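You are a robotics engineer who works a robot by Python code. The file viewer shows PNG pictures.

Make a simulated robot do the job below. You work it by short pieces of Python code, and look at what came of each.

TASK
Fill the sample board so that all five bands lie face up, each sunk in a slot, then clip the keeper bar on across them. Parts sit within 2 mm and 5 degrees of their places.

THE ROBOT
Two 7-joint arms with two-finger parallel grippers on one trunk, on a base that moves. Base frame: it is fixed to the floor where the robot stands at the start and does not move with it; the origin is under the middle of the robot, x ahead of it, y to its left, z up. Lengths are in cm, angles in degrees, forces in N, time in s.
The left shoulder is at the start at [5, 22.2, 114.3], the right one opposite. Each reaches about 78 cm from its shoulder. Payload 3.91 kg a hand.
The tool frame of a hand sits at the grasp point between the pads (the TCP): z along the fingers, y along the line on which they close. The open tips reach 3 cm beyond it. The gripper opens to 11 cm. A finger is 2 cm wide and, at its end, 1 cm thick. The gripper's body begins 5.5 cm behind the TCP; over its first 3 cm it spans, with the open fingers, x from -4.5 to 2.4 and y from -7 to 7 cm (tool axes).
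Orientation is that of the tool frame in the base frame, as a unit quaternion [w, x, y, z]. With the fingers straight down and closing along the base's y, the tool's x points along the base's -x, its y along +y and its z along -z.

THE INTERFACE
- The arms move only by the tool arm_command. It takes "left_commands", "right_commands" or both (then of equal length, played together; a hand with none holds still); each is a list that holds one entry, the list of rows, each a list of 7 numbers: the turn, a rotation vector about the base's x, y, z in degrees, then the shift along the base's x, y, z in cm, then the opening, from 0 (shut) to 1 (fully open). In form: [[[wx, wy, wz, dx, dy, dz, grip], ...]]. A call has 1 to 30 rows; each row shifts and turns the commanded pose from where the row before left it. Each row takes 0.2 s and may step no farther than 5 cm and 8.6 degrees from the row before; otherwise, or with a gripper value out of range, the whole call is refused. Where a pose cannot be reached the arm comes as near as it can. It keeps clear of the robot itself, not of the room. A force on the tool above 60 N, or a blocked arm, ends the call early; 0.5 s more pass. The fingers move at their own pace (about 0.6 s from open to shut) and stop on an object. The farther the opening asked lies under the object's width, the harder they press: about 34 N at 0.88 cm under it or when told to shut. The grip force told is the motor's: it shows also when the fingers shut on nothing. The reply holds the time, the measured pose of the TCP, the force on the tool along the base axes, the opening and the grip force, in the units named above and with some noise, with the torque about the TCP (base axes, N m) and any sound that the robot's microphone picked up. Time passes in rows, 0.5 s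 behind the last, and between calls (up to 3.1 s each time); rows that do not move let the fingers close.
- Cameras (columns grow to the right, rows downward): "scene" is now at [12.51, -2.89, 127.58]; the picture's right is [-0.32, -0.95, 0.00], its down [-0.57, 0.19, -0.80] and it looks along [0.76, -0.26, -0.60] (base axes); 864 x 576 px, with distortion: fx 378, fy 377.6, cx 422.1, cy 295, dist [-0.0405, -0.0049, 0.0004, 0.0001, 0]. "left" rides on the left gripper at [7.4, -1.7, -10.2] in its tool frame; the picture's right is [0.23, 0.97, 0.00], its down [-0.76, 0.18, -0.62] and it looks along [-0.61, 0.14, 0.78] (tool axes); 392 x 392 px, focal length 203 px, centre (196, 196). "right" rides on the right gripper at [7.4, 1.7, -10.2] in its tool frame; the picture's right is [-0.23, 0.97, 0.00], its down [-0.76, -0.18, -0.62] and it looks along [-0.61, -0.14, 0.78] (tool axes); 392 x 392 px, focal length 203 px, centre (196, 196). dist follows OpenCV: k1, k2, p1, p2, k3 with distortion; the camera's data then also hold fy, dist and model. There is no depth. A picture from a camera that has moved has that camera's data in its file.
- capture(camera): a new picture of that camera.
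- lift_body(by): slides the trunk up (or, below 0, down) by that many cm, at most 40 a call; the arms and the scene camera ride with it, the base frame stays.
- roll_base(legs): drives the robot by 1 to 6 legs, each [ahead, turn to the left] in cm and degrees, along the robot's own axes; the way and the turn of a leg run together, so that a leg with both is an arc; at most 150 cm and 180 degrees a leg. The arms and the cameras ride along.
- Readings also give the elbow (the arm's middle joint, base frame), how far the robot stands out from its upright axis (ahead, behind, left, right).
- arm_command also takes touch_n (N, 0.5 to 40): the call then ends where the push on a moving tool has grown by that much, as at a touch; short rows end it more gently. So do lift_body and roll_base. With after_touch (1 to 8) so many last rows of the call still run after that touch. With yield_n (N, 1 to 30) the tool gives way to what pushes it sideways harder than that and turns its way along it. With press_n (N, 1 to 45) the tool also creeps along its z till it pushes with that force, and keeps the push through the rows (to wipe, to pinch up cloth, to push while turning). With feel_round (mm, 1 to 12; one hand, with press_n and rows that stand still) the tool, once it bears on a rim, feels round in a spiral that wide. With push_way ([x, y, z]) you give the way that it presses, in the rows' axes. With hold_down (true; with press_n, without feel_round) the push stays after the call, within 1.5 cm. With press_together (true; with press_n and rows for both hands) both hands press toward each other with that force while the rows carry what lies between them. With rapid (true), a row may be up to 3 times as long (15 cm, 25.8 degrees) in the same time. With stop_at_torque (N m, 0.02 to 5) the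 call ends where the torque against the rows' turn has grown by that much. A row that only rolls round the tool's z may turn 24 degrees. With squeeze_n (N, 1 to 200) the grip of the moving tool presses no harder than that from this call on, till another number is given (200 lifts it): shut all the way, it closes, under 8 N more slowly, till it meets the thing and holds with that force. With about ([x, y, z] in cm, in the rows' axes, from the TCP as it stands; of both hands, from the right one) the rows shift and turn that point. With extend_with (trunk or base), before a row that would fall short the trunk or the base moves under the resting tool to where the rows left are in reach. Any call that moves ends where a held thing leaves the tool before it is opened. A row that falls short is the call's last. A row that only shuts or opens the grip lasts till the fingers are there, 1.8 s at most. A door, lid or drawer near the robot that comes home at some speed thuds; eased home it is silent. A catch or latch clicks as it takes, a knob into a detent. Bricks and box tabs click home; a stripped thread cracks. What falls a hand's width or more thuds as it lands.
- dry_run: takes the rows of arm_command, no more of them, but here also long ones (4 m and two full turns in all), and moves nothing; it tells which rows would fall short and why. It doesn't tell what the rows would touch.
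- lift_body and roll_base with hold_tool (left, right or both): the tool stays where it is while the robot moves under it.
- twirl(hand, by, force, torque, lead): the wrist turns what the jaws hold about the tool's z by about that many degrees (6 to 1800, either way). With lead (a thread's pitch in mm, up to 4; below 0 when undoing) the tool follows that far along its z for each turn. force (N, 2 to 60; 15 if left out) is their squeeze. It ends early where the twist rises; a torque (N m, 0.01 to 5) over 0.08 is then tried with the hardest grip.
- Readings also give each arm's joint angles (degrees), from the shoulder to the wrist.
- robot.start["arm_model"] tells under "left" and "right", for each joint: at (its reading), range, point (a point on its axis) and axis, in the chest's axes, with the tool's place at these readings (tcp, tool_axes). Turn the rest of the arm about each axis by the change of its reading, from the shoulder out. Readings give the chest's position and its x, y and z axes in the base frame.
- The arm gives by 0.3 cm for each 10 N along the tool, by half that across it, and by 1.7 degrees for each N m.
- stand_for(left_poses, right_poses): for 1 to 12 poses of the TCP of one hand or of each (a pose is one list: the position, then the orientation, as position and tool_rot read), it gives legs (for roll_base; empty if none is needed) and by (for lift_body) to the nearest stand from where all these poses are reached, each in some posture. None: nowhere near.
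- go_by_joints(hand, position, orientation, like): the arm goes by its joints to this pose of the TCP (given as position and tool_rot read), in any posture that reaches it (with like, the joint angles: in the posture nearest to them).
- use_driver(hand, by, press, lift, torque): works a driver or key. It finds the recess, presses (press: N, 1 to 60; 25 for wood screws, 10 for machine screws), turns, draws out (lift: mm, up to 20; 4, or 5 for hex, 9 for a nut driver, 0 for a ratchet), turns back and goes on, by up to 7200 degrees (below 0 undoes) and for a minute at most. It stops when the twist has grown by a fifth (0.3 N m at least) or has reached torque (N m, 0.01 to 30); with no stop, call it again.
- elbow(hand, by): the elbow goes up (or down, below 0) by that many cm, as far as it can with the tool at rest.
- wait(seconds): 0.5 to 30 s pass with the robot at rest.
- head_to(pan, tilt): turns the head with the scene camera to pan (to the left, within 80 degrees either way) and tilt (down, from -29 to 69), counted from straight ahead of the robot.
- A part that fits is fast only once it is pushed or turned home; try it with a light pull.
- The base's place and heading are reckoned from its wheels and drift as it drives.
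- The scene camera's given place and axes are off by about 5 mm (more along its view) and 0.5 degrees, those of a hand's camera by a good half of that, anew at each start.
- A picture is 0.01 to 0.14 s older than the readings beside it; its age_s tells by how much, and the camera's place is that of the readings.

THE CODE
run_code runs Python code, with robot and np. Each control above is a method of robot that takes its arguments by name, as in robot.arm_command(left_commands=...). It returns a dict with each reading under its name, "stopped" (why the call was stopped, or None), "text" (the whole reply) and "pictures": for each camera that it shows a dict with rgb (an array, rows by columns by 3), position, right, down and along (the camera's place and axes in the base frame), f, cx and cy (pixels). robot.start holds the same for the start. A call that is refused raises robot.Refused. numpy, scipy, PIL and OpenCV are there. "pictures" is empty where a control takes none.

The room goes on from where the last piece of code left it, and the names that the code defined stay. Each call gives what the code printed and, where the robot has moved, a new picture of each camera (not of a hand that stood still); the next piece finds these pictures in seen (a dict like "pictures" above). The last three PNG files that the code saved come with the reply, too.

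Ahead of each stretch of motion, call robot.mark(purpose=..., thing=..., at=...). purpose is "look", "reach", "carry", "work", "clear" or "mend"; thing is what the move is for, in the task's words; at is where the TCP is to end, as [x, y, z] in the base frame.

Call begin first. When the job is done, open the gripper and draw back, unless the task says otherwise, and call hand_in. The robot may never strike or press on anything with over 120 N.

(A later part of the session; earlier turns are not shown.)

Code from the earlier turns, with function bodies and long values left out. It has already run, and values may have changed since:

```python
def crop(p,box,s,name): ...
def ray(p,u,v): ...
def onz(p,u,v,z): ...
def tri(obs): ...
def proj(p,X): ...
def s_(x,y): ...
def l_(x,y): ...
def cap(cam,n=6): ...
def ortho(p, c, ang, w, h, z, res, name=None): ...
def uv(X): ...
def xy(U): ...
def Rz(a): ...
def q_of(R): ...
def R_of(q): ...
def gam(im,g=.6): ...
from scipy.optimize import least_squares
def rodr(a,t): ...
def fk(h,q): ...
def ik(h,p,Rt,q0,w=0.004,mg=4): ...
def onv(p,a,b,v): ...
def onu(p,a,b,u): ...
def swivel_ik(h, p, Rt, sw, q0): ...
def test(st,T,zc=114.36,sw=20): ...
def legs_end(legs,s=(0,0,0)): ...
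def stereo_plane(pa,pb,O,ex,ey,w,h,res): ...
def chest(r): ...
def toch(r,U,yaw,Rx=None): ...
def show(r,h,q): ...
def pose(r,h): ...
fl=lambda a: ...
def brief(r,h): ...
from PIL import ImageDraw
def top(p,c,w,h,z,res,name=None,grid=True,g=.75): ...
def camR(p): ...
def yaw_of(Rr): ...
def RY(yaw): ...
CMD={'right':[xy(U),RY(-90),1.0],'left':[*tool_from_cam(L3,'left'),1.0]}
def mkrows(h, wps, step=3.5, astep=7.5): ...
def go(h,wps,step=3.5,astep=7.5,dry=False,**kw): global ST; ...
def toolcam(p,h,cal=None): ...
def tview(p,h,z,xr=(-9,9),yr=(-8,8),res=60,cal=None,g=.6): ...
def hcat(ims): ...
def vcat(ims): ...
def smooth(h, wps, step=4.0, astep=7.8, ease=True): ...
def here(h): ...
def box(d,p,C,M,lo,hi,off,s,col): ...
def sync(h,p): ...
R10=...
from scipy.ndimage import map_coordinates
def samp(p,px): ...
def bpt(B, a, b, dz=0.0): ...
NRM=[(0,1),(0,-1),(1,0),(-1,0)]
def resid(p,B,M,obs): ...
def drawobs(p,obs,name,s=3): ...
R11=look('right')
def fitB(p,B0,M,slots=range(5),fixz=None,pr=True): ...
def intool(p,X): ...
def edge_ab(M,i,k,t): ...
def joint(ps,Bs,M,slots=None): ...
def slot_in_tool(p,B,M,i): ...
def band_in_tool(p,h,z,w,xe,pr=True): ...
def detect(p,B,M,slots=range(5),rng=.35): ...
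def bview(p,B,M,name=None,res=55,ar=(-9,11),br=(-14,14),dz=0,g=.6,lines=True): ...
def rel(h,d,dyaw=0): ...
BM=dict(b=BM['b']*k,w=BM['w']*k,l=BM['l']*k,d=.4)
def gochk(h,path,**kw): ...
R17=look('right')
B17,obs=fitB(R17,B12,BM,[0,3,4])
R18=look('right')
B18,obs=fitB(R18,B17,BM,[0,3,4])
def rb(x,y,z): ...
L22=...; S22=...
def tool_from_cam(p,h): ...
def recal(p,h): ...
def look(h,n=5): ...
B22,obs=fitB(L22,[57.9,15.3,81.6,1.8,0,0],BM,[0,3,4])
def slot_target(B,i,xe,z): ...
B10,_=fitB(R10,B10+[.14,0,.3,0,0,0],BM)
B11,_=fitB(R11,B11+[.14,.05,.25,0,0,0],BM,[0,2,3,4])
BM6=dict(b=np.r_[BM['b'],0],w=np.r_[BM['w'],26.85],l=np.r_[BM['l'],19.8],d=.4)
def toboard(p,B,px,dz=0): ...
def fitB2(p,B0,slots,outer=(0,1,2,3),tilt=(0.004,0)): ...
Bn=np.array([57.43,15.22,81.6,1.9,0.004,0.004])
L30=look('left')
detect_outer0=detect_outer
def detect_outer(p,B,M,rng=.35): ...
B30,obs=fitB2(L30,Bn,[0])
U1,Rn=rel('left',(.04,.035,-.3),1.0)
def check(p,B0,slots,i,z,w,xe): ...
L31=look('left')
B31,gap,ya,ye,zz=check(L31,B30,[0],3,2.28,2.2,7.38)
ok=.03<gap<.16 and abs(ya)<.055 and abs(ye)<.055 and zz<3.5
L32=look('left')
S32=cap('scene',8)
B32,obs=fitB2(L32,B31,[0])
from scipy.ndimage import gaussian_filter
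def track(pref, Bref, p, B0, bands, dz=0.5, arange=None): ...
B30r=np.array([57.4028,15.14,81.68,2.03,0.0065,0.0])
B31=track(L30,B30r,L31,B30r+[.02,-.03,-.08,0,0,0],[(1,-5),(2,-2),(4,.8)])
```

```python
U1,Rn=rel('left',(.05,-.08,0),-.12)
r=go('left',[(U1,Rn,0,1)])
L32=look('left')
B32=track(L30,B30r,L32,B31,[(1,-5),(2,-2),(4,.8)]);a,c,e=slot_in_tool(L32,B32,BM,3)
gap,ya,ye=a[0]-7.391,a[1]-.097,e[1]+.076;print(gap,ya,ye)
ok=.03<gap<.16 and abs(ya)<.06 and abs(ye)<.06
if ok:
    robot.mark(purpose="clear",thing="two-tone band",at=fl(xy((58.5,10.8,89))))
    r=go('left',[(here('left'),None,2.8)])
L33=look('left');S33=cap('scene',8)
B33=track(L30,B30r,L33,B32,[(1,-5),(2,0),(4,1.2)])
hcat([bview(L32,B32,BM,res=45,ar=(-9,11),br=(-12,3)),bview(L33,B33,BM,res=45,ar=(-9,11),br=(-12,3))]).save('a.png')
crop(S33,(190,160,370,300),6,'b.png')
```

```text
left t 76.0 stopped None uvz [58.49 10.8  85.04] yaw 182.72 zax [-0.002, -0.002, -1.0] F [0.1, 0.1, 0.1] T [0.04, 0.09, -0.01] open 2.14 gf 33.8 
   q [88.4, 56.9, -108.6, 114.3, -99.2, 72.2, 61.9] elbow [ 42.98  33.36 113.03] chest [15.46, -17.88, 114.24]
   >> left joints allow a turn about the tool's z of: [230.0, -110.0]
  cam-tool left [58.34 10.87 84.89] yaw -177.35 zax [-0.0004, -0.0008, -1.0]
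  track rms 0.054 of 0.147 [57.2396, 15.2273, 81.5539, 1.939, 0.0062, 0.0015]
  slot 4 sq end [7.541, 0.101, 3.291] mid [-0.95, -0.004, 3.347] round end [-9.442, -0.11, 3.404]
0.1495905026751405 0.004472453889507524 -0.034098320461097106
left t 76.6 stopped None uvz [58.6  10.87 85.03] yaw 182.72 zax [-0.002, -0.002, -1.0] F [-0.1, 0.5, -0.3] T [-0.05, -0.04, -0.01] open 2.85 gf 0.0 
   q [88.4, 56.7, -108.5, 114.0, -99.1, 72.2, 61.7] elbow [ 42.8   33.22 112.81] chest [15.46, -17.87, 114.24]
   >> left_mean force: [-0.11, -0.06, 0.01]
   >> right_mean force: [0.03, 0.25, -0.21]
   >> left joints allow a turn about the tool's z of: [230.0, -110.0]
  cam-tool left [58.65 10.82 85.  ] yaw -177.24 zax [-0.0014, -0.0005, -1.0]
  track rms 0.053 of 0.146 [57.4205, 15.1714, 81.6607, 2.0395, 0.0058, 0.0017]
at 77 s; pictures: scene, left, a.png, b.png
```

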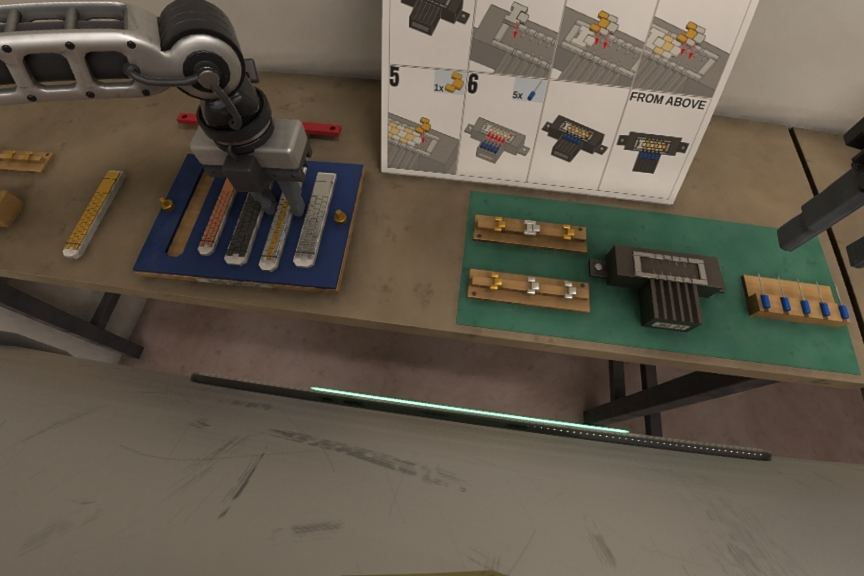

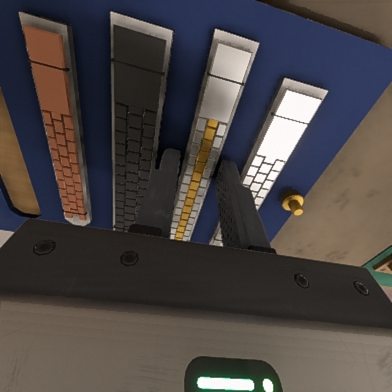

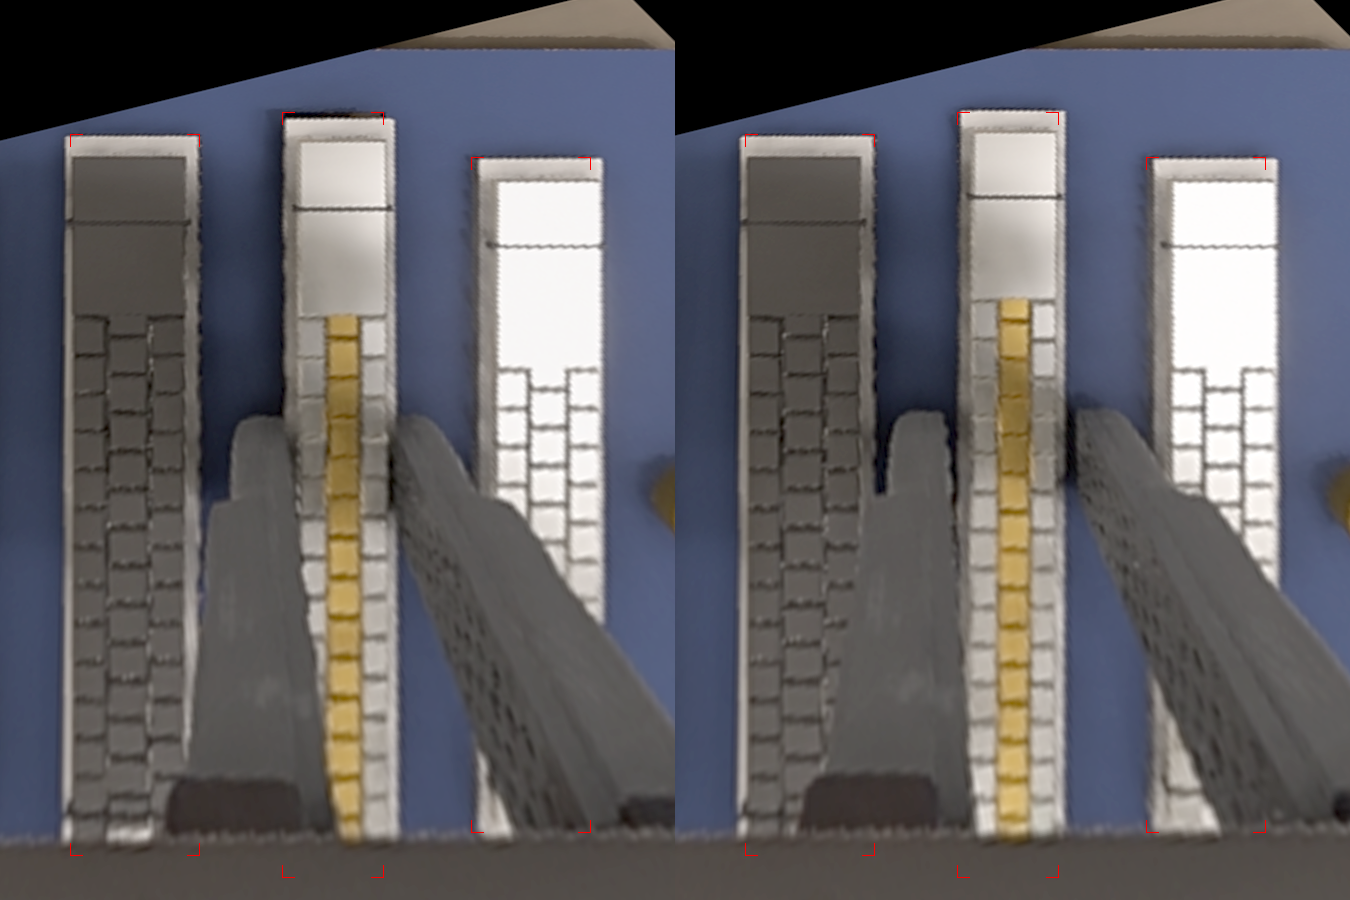

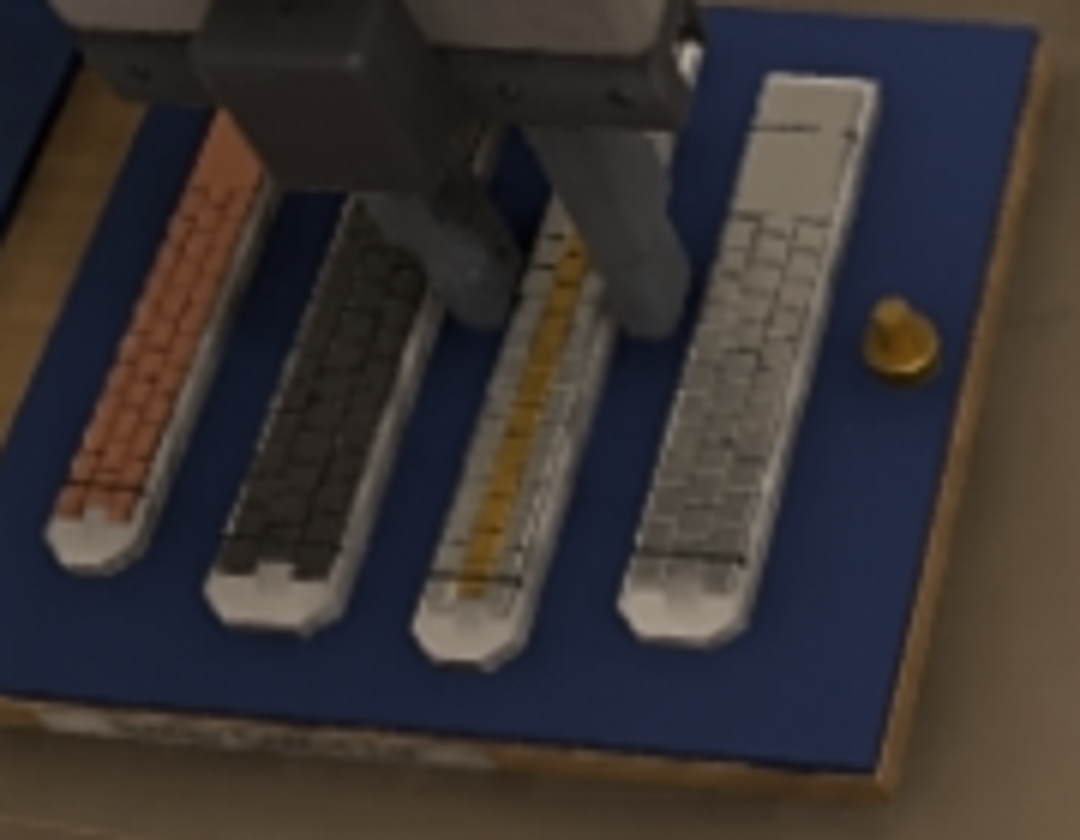

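```python
sync('left',L33)
robot.mark(purpose="reach",thing="gold band",at=fl(xy((56.1,39.9,83.2))))
h0=here('left');y0=yaw_of(CMD['left'][1])%360
path=[(h0+[0,0,1.2],y0,2.8),(h0+[0,.2,3.2],y0,2.8)]+smooth('left',[(h0+[0,.2,3.2],y0,2.8),((58.1,17,90),182.2,3.4),((56.6,34,89.7),181.2,4.4),((56.1,39.6,86.3),181,4.4)],step=4.2,ease=False)+[((56.1,39.9,84),181,4.4),((56.1,39.9,83.22),181,4.4,2)]
r=gochk('left',path)
L34=look('left')
tview(L34,'left',2.4,(-7,9),(-7,7),60).save('a.png')
```

```text
left t 79.5 stopped None uvz [56.18 39.8  83.05] yaw 181.10 zax [-0.002, -0.0, -1.0] F [0.4, -0.4, -0.3] T [0.02, 0.01, -0.03] open 4.41 gf 0.1 
   q [82.8, 84.8, -105.3, 87.1, -89.6, 67.6, 3.5] elbow [ 29.7   38.99 113.07] chest [15.46, -17.87, 114.24]
   >> left joints allow a turn about the tool's z of: [170.0, -160.0]
  cam-tool left [56.13 39.84 83.1 ] yaw -178.96 zax [-0.0008, 0.0012, -1.0]
at 80 s; pictures: scene, left, a.png
```

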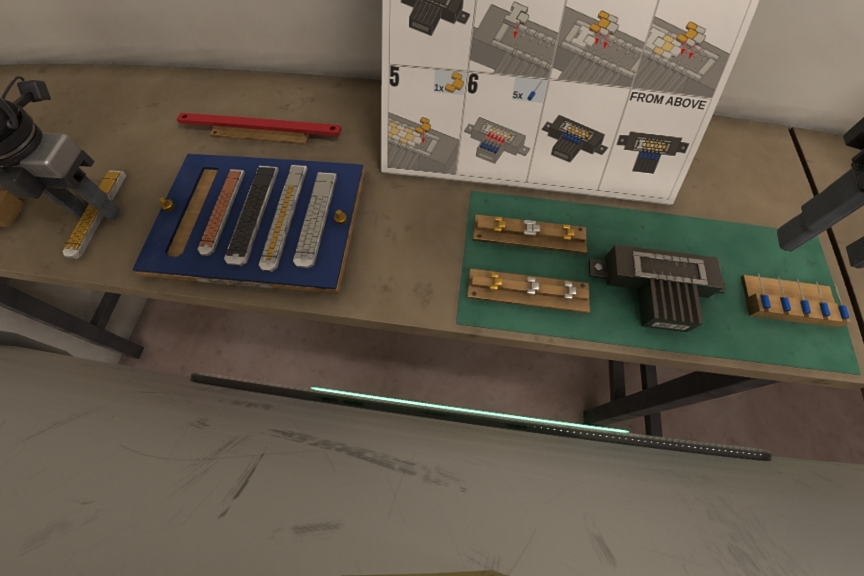

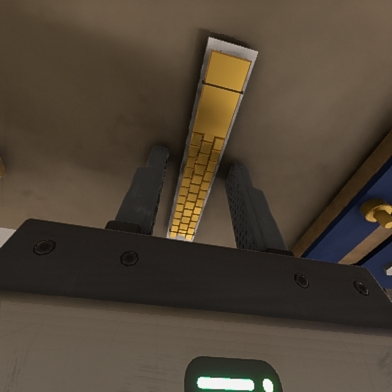

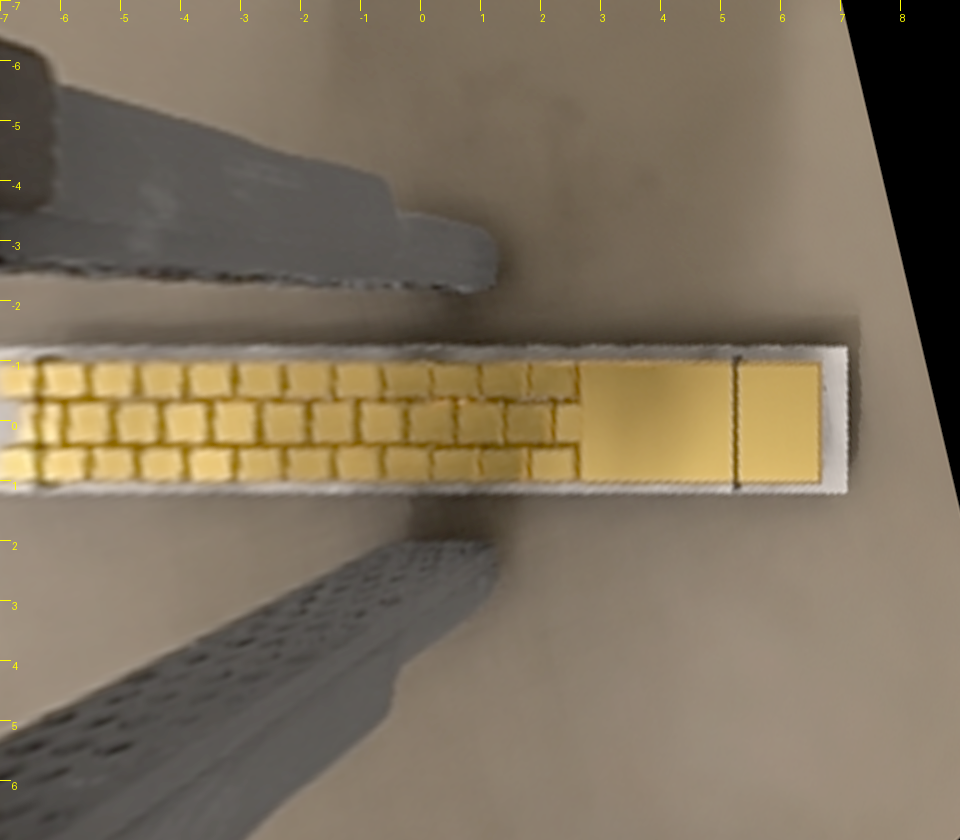

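```python
r=go('left',[(here('left'),None,0)])
L35=look('left');bb=band_in_tool(L35,'left',2.36,2.4,7.13)
Bn=np.array([57.39,15.2,81.6,2.02,0.006,0.0])
Ut=slot_target(Bn,0,bb['x']+.05,85.3);yb=180+Bn[3]
robot.mark(purpose="carry",thing="gold band",at=fl(xy((Ut[0],Ut[1],84.9))))
h0=here('left')
path=smooth('left',[(h0,181,0),(h0+[0,-.6,3.6],181,0),((56.8,33,89),181.5,0),(Ut+[0,1.6,3.4],yb,0)],step=3.5)+[(Ut+[0,0,2.2],yb,0),(Ut+[0,0,1.0],yb,0),(Ut,yb,0,2)]
r=gochk('left',path)
L36=look('left')
B36,obs=fitB2(L36,Bn,[],tilt=(.006,0));slot_in_tool(L36,B36,BM,0);bb=band_in_tool(L36,'left',2.36,2.4,7.13)
B36t=track(L33,B33,L36,B36,[(1,1),(2,1),(3,1)]);slot_in_tool(L36,B36t,BM,0)
bview(L36,B36,BM,'a.png',res=45,ar=(-10.5,11),br=(-14,15));bview(L36,B36,BM,'b.png',res=110,ar=(3,10.5),br=(2,14),g=.5);
```

```text
left t 80.1 stopped None uvz [56.17 39.8  83.05] yaw 181.10 zax [-0.0, 0.002, -1.0] F [-0.4, 0.2, -0.1] T [-0.01, 0.02, 0.0] open 2.3 gf 34.1 
   q [82.8, 84.9, -105.3, 87.2, -89.6, 67.6, 3.5] elbow [ 29.7   38.99 113.07] chest [15.46, -17.88, 114.24]
   >> left_mean force: [0.41, 0.29, -0.03]
   >> right_mean force: [0.18, -0.1, -0.04]
   >> left joints allow a turn about the tool's z of: [170.0, -160.0]
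  cam-tool left [56.11 39.84 83.11] yaw -178.96 zax [-0.0004, 0.0018, -1.0]
  band {-1: [-1.123, -1.228, -1.231, -1.215], 1: [0.989, 1.221, 1.221, 1.225], 'x': 7.128}
left t 82.7 stopped None uvz [57.31 23.95 85.31] yaw 181.91 zax [0.0, 0.0, -1.0] F [0.5, 0.1, -1.3] T [-0.04, 0.04, 0.01] open 2.3 gf 34.1 
   q [84.7, 76.7, -103.4, 110.0, -97.7, 73.1, 36.6] elbow [ 33.67  38.15 112.85] chest [15.47, -17.87, 114.22]
   >> left joints allow a turn about the tool's z of: [200.0, -130.0]
  cam-tool left [57.4  23.99 85.29] yaw -178.09 zax [0.0001, 0.001, -1.0]
  board {(5, 0): 48, (5, 1): 10, (5, 2): 9} res 0.25 [57.5189, 15.2446, 81.6093, 2.6236, 0.0086, 0.0011]
  slot 1 sq end [7.23, -0.145, 3.604] mid [-0.279, -0.051, 3.668] round end [-7.789, 0.043, 3.732]
  band {-1: [-1.397, -1.242, -1.242, -1.225], 1: [1.227, 1.227, 1.229, 1.231], 'x': 7.133}
  track rms 0.204 of 0.146 [57.4094, 15.2703, 81.6375, 2.1993, 0.0061, -0.0152]
  slot 1 sq end [7.187, -0.119, 3.738] mid [-0.323, -0.081, 3.783] round end [-7.833, -0.042, 3.828]
at 83 s; pictures: scene, left, a.png, b.png
```

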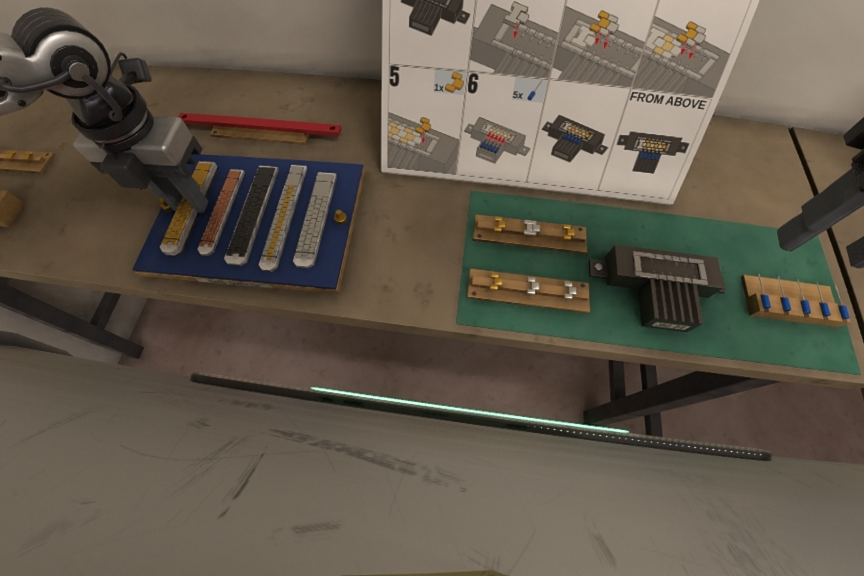

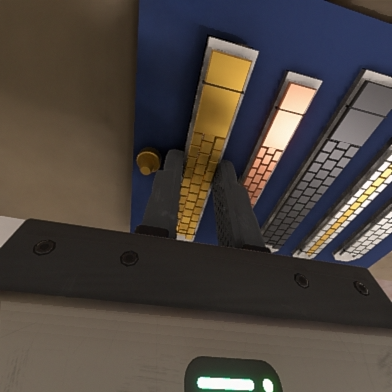

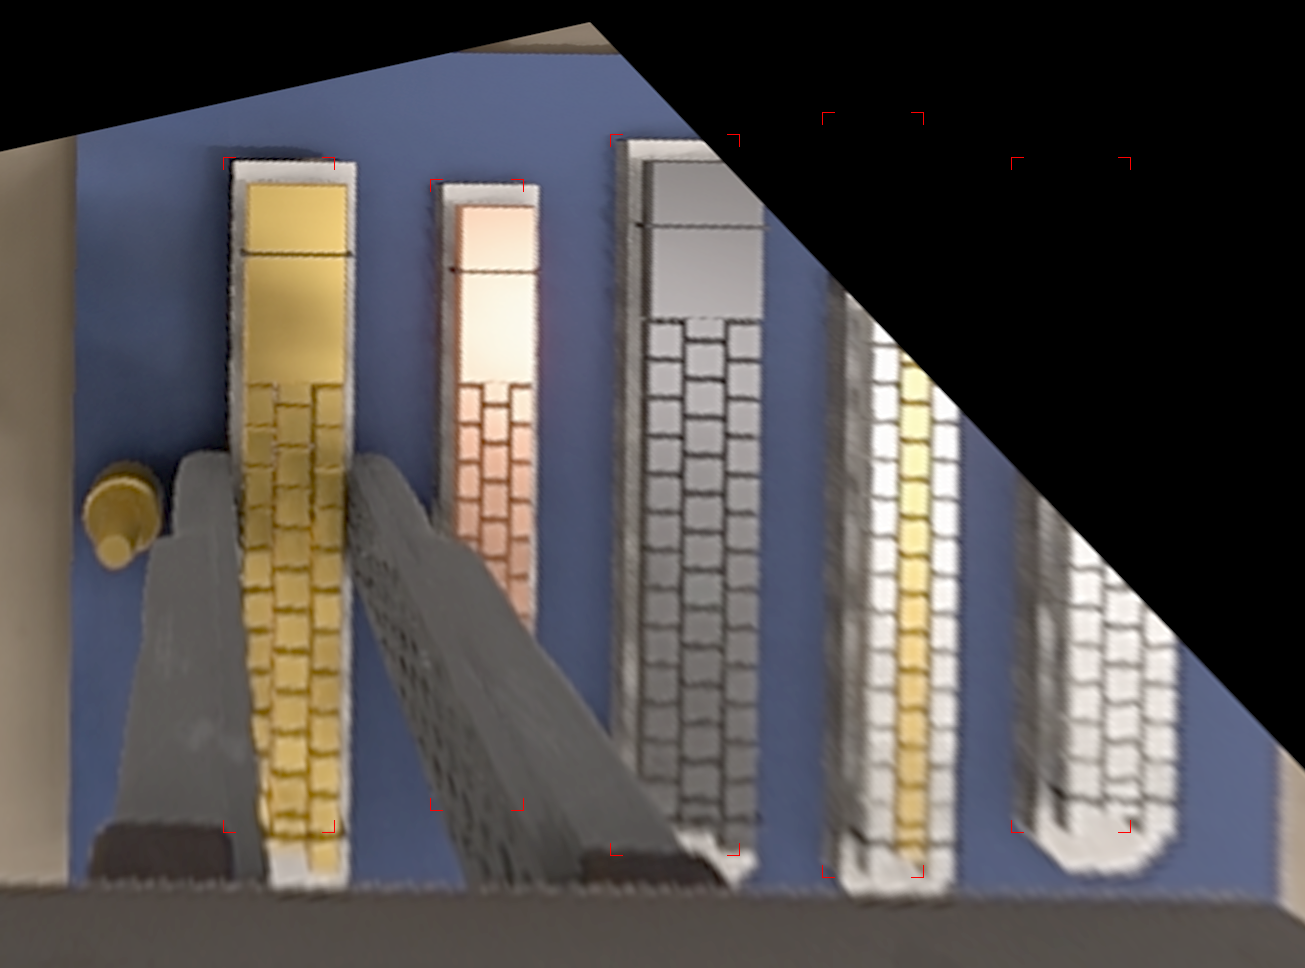

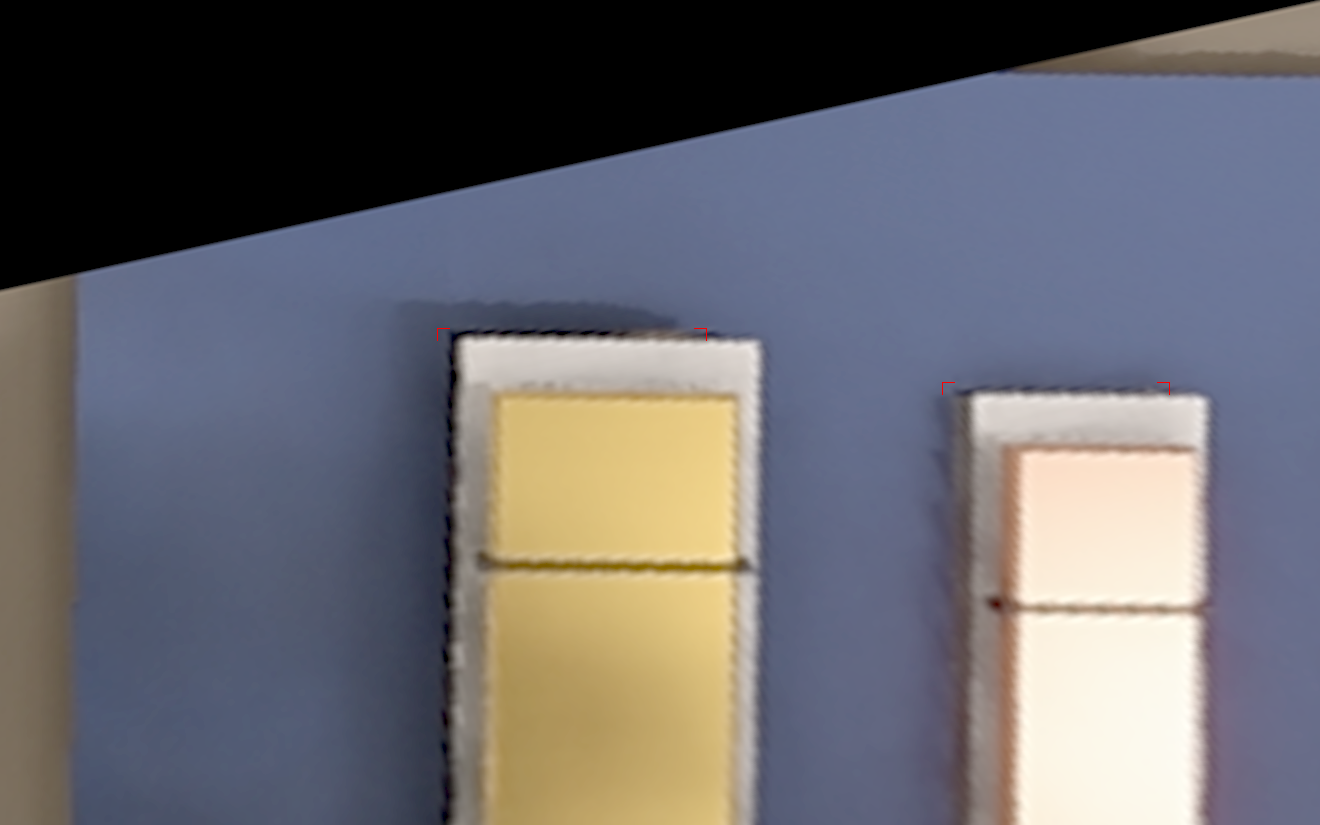

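```python
def detect_outer0(p,B,M,rng=.35):
    obs=[];H,W=p['rgb'].shape[:2];ss=np.linspace(-rng,rng,57)
    C=uv(p['position']);c,s=np.cos(np.radians(B[3])),np.sin(np.radians(B[3]))
    ca,cb=c*(C[0]-B[0])+s*(C[1]-B[1]),-s*(C[0]-B[0])+c*(C[1]-B[1])
    for k in (0,1,3):
        for t in (np.arange(-9.5,9.6,.3) if k<2 else np.arange(-13.1,13.2,.2)):
            a,b=edge_ab(M,5,k,t);n=NRM[k]
            if (ca-a)*n[0]+(cb-b)*n[1]>0: continue
            px=proj(p,bpt(B,a+n[0]*ss,b+n[1]*ss))
            if px.min()<0 or px[:,0].max()>W-1 or px[:,1].max()>H-1: continue
            v=samp(p,px);ins=v[:4].mean(0);out=v[-3:].mean(0)
            if not(ins[2]>1.5*ins[0] and out[0]>1.12*out[2] and out[0]>ins[0]+20):continue
            g=np.gradient(v[:,0]);j=np.argmax(np.convolve(g,np.ones(7),'same'))
            hw=int(np.clip(1.8/np.linalg.norm(px[1]-px[0]),3,20));lo,hi=max(0,j-hw),min(57,j+hw+1);w=np.clip(g[lo:hi],0,None)
            if w.sum()>0: obs.append((5,k,t,False,(px[lo:hi]*w[:,None]).sum(0)/w.sum()))
    return obs
obs=detect_outer(L36,Bn,BM6)
for k in range(4):
    q=np.array([toboard(L36,Bn,o[4]) for o in obs if o[1]==k])
    if len(q): print(k,len(q),np.polyfit(q[:,0 if k<2 else 1],q[:,1 if k<2 else 0],1).round(4).tolist(),q.mean(0))
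vcat([bview(L36,Bn,BM,res=110,ar=(5,10.3),br=(2,14),g=.5),bview(L36,Bn,BM,res=110,ar=(-9,-5),br=(2,14),g=.5)]).save('a.png')
```

```text
0 47 [0.0047, 13.4546] [-0.81 13.45]
1 9 [0.0039, -13.3958] [ -7.1  -13.42]
2 11 [0.0, 9.9776] [9.98 2.7 ]
at 83 s; pictures: a.png
```

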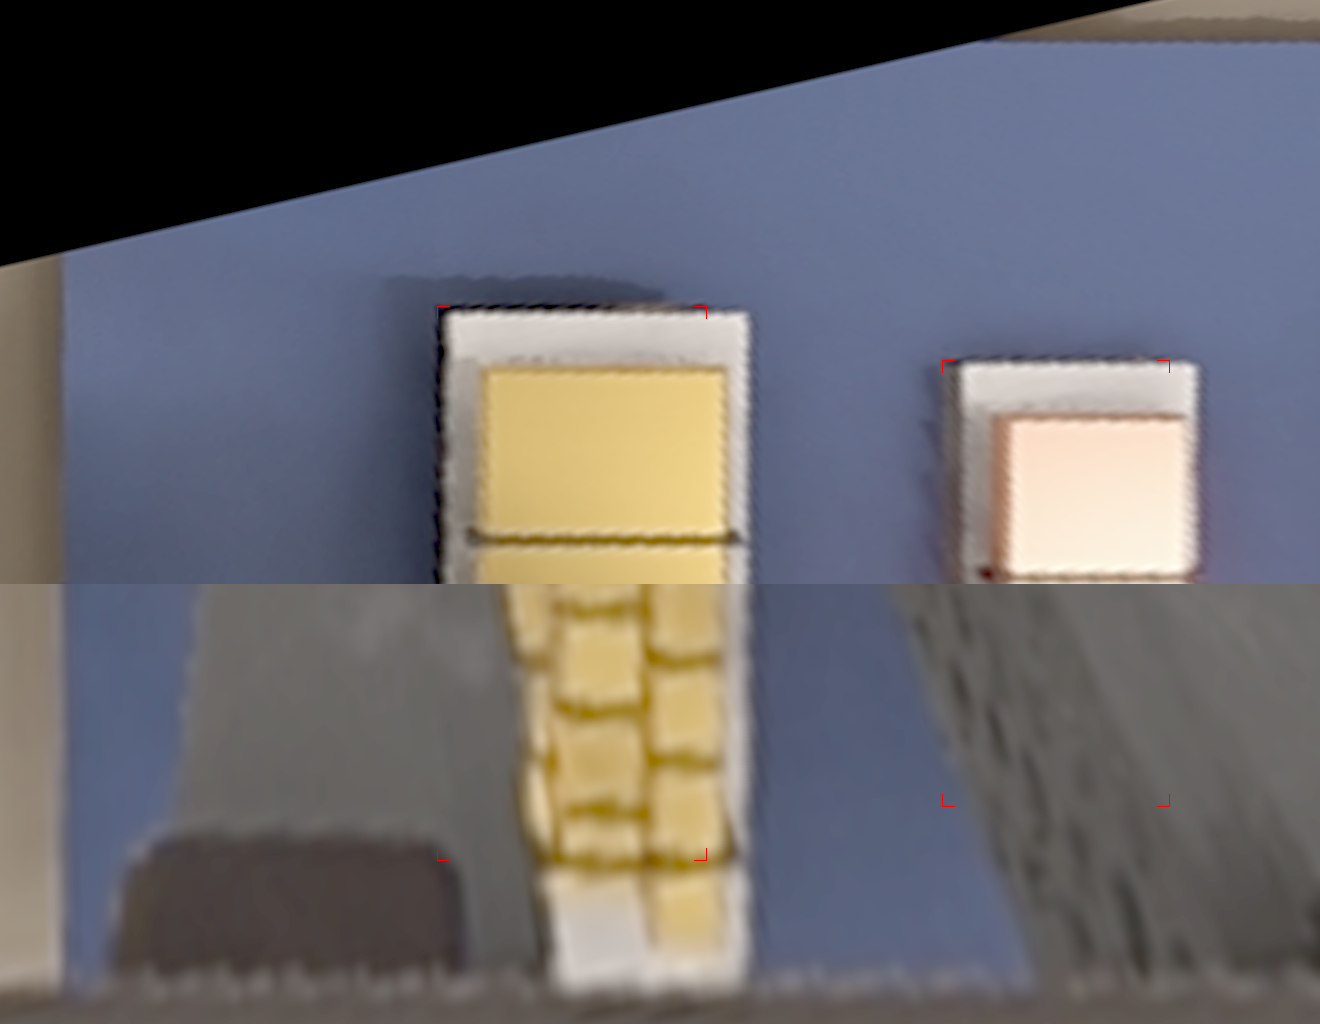

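```python
B36=Bn+[.015,0,0,0,0,0];a,c,e=slot_in_tool(L36,B36,BM,0)
U1,Rn=rel('left',(a[0]-7.133-.1,-(c[1]-.025),-(c[2]-3.38)),0.05)
r=go('left',[(U1,Rn,0,2)],touch_n=3)
L37=look('left')
TB=[(1,1.0),(2,-4),(3,-7),(4,-7)]
B37=track(L36,B36,L37,B36,TB);a,c,e=slot_in_tool(L37,B37,BM,0)
gap,ya,ye=a[0]-7.133,a[1]-.028,e[1]-.024;print(gap,ya,ye)
ok=.035<gap<.16 and abs(ya)<.05 and abs(ye)<.05 and c[2]<3.52
if ok:
    robot.mark(purpose="clear",thing="gold band",at=fl(xy((57.4,24,89))))
    r=go('left',[(here('left'),None,2.85)])
L38=look('left');S38=cap('scene',8)
B38=track(L36,B36,L38,B37,TB)
hcat([bview(L37,B37,BM,res=50,ar=(-9,10.5),br=(1,14)),bview(L38,B38,BM,res=50,ar=(-9,10.5),br=(1,14))]).save('a.png')
crop(S38,(120,140,300,290),6,'b.png')
```

```text
slot 1 sq end [7.208, -0.026, 3.643] mid [-0.302, -0.011, 3.687] round end [-7.812, 0.004, 3.732]
left t 83.4 stopped None uvz [57.37 23.97 84.91] yaw 181.91 zax [0.0, 0.0, -1.0] F [0.0, 0.6, -0.5] T [0.01, 0.01, 0.0] open 2.3 gf 33.9 
   q [84.3, 76.5, -103.5, 109.8, -98.0, 72.6, 36.7] elbow [ 33.99  37.8  112.55] chest [15.47, -17.87, 114.22]
   >> left joints allow a turn about the tool's z of: [200.0, -130.0]
  cam-tool left [57.42 24.08 84.97] yaw -178.03 zax [0.0014, 0.0031, -1.0]
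  track rms 0.045 of 0.196 [57.465, 15.2882, 81.5686, 2.0815, 0.0067, 0.0018]
  slot 1 sq end [7.229, -0.018, 3.35] mid [-0.281, -0.003, 3.388] round end [-7.791, 0.013, 3.427]
0.09635799011948709 -0.04567871985964208 -0.011414468285789816
left t 84.2 stopped None uvz [57.37 23.98 84.9 ] yaw 181.91 zax [0.0, 0.0, -1.0] F [0.0, 0.0, -0.1] T [-0.01, 0.0, 0.01] open 2.83 gf 0.0 
   q [84.3, 76.5, -103.5, 109.8, -98.0, 72.6, 36.7] elbow [ 33.99  37.8  112.55] chest [15.46, -17.88, 114.22]
   >> left_mean force: [-0.17, -0.56, -0.12]
   >> right_mean force: [-0.16, -0.33, -0.09]
   >> left joints allow a turn about the tool's z of: [200.0, -130.0]
  cam-tool left [57.42 24.09 84.96] yaw -178.02 zax [0.0014, 0.0031, -1.0]
  track rms 0.047 of 0.196 [57.4638, 15.2941, 81.5638, 2.0891, 0.0067, 0.0017]
at 84 s; pictures: scene, left, a.png, b.png
```

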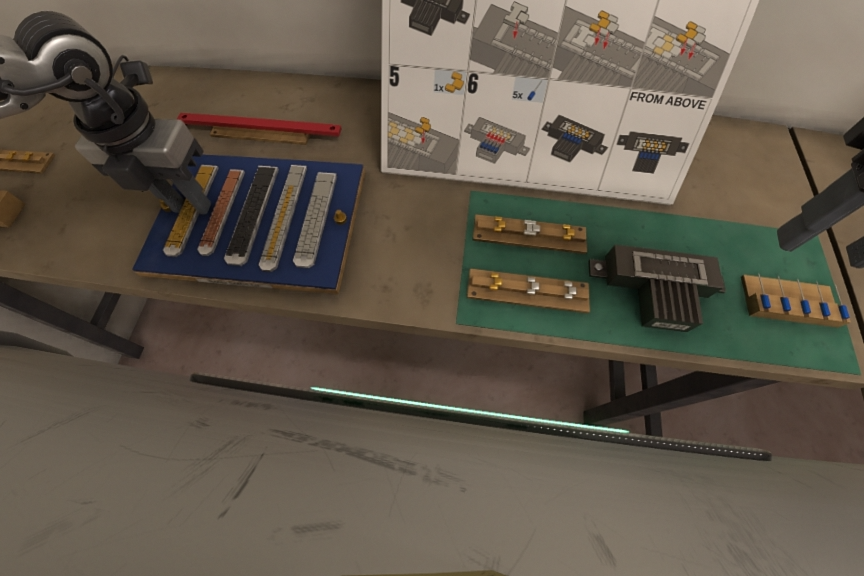

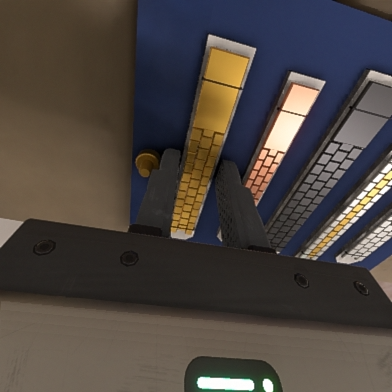

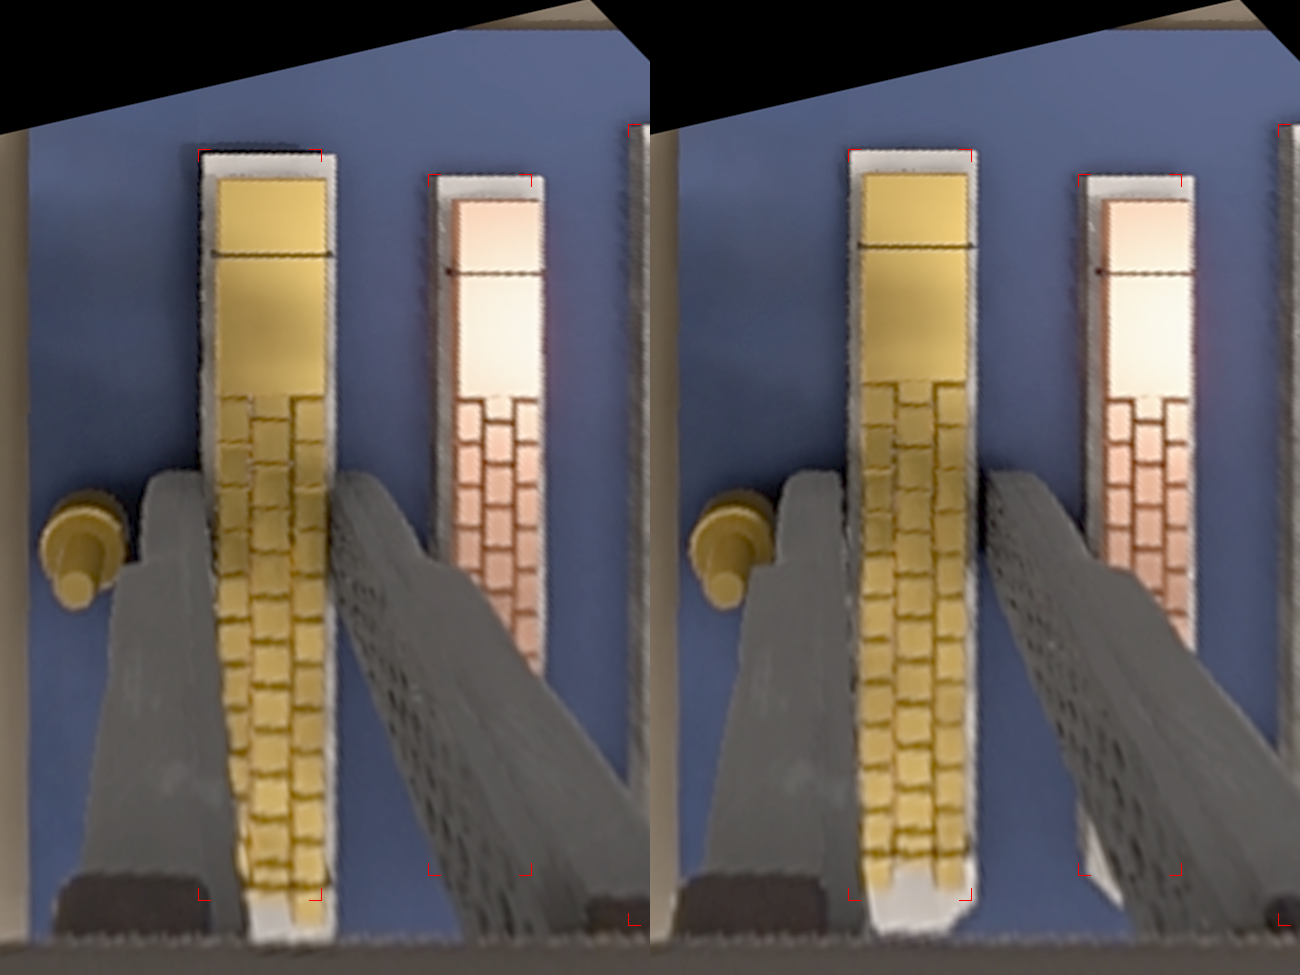

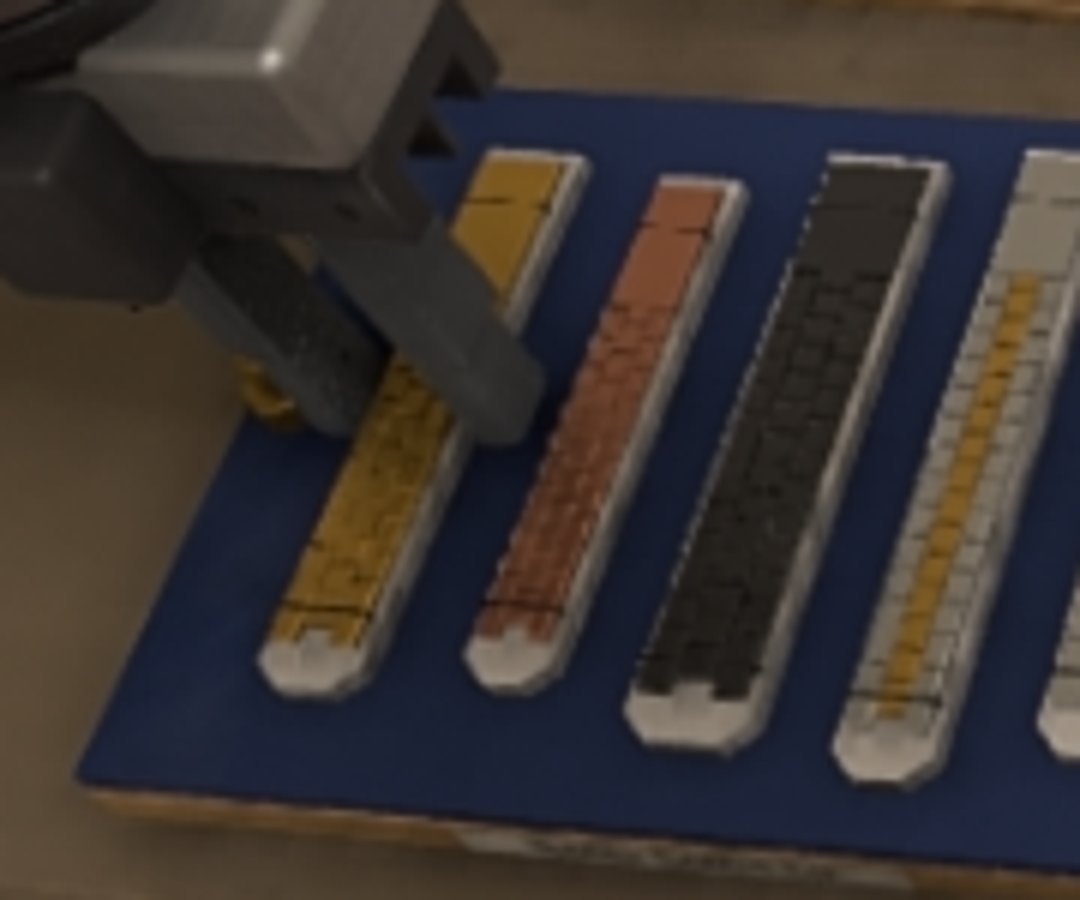

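```python
def bray(p,B,a,b):
    O=bpt(B,0,0);M=np.c_[bpt(B,1,0)-O,bpt(B,0,1)-O];M=np.c_[M,np.cross(M[:,0],M[:,1])]
    o=np.linalg.solve(M,p['position']-O);return o
views=[('R10',R10,B10),('R17',R17,B17),('L22',L22,B22),('L33',L33,B33),('L37',L37,B37),('R11',R11,B11)]
rows_=[]
for dz in (0.75,2.0):
    for sgn,names in ((1,('R10','R17','R11','L22','L37')),(-1,('R10','R17','L33'))):
        ims=[]
        for n,p,b in views:
            if n in names:
                im=bview(p,b,BM,res=80,ar=(-1.5,1.5),br=(sgn*12.2-1.5,sgn*12.2+1.5),dz=dz,lines=False);d=ImageDraw.Draw(im);d.line([(112,120),(128,120)],fill='red');d.line([(120,112),(120,128)],fill='red');d.text((2,2),n+' %.2f'%dz,fill='white');ims.append(im)
        rows_.append(hcat(ims))
vcat(rows_).save('a.png')
crop(S33,(165,100,365,160),7.5,'b.png')
BS2,obs=fitB2(S22,Bn+[.3,0,0,.3,-.006,0],[0,3,4],outer=(),tilt=(0,0))
```

```text
board {(0, 0): 35, (0, 1): 34, (0, 2): 10, (0, 3): 11, (3, 0): 39, (3, 1): 39, (3, 2): 11, (3, 3): 11, (4, 0): 35, (4, 1): 34, (4, 2): 11, (4, 3): 11} res 0.09 [57.2668, 15.1569, 81.7798, 2.0078, -0.0029, -0.0061]
at 84 s; pictures: a.png, b.png
```

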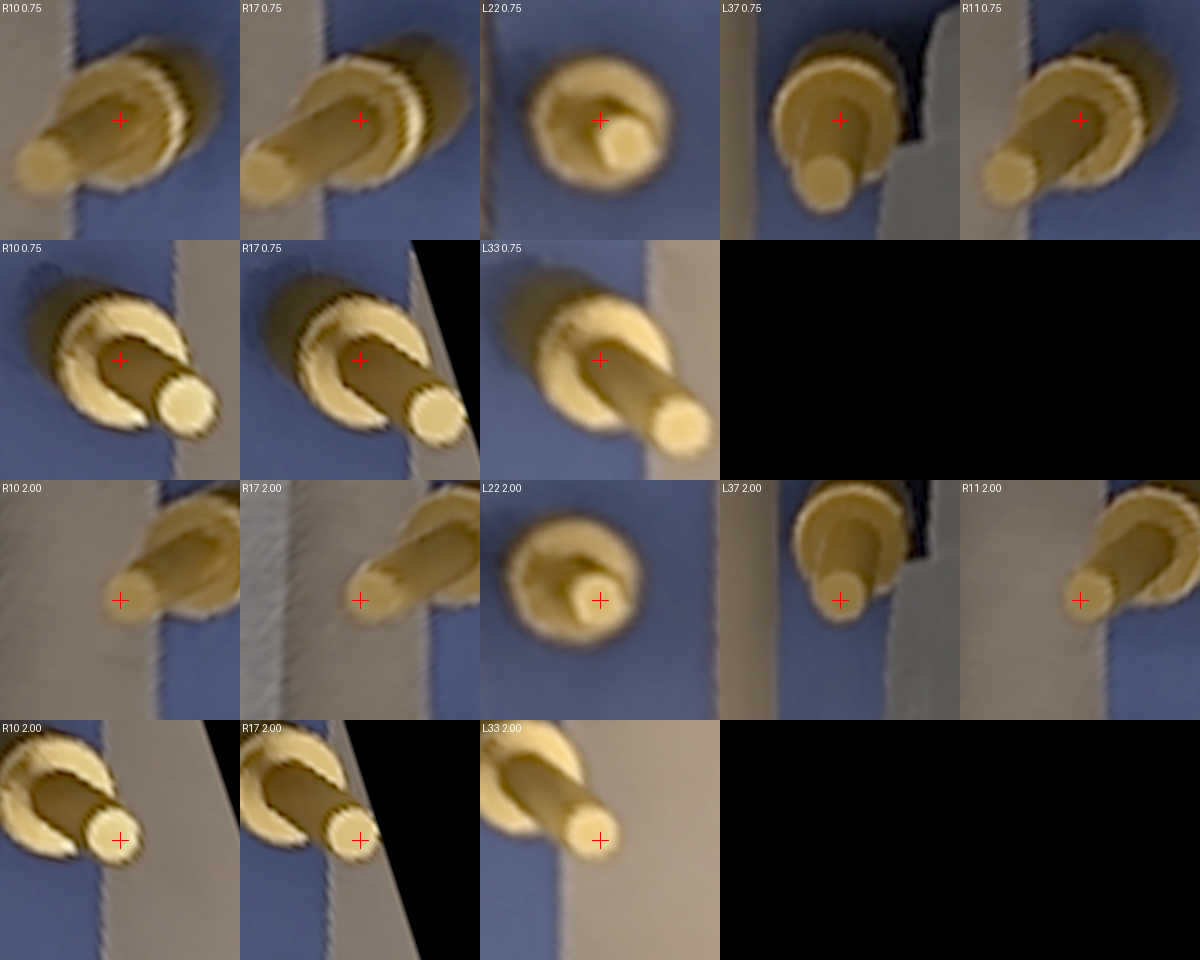

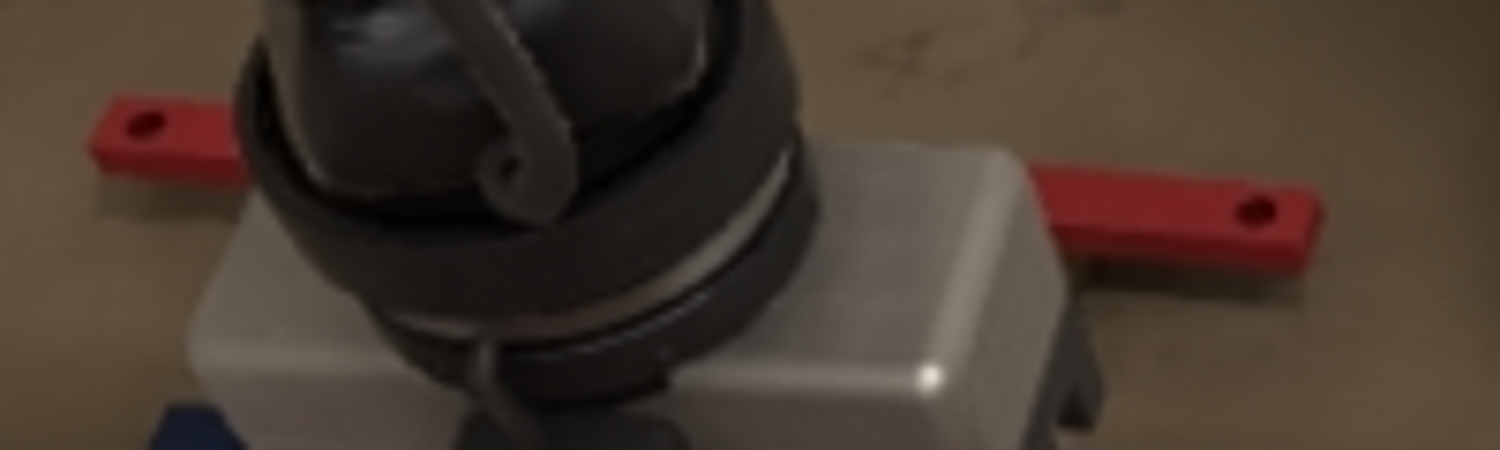

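```python
def hole_c(p,px,rad=3.2):
    c=np.array(px,float)
    for it in range(4):
        yy,xx=np.mgrid[-rad:rad:41j,-rad*1.3:rad*1.3:41j];v=samp(p,np.stack([c[0]+xx,c[1]+yy],-1))[...,0]
        w=np.clip(v.min()+.55*(np.percentile(v,80)-v.min())-v,0,None)*((xx/1.3)**2+yy**2<rad**2);c=c+[(w*xx).sum()/w.sum(),(w*yy).sum()/w.sum()]
    return c
hl=hole_c(S22,(165+145/7.5-.5,100+123/7.5-.5),2.6);hr=hole_c(S22,(165+1256/7.5-.5,100+211/7.5-.5),2.6);print(hl,hr)
for dz in (0,.5,1.0):
    a,b=toboard(S22,BS2,hl,dz),toboard(S22,BS2,hr,dz);print(dz,a,b,np.linalg.norm(a-b),uv(bpt(Bn*[1,1,1,1,0,0],*((a+b)/2),dz)),np.degrees(np.arctan2(-(a-b)[0],(a-b)[1]))+2.02)
bview(S22,BS2,BM,'a.png',res=48,ar=(10,22),br=(-11,20),dz=.6,lines=False);
```

```text
[184.59 116.2 ] [332.56 127.99]
0 [17.69 16.93] [16.78 -7.61] 24.56127973050063 [74.45 20.46 81.6 ] -0.10765592482636865
0.5 [17.14 16.42] [16.23 -7.83] 24.265721940617865 [73.91 20.08 82.1 ] -0.10765592482636288
1.0 [16.58 15.9 ] [15.69 -8.06] 23.97016415073511 [73.38 19.69 82.6 ] -0.10765592482635311
at 84 s; pictures: a.png
```

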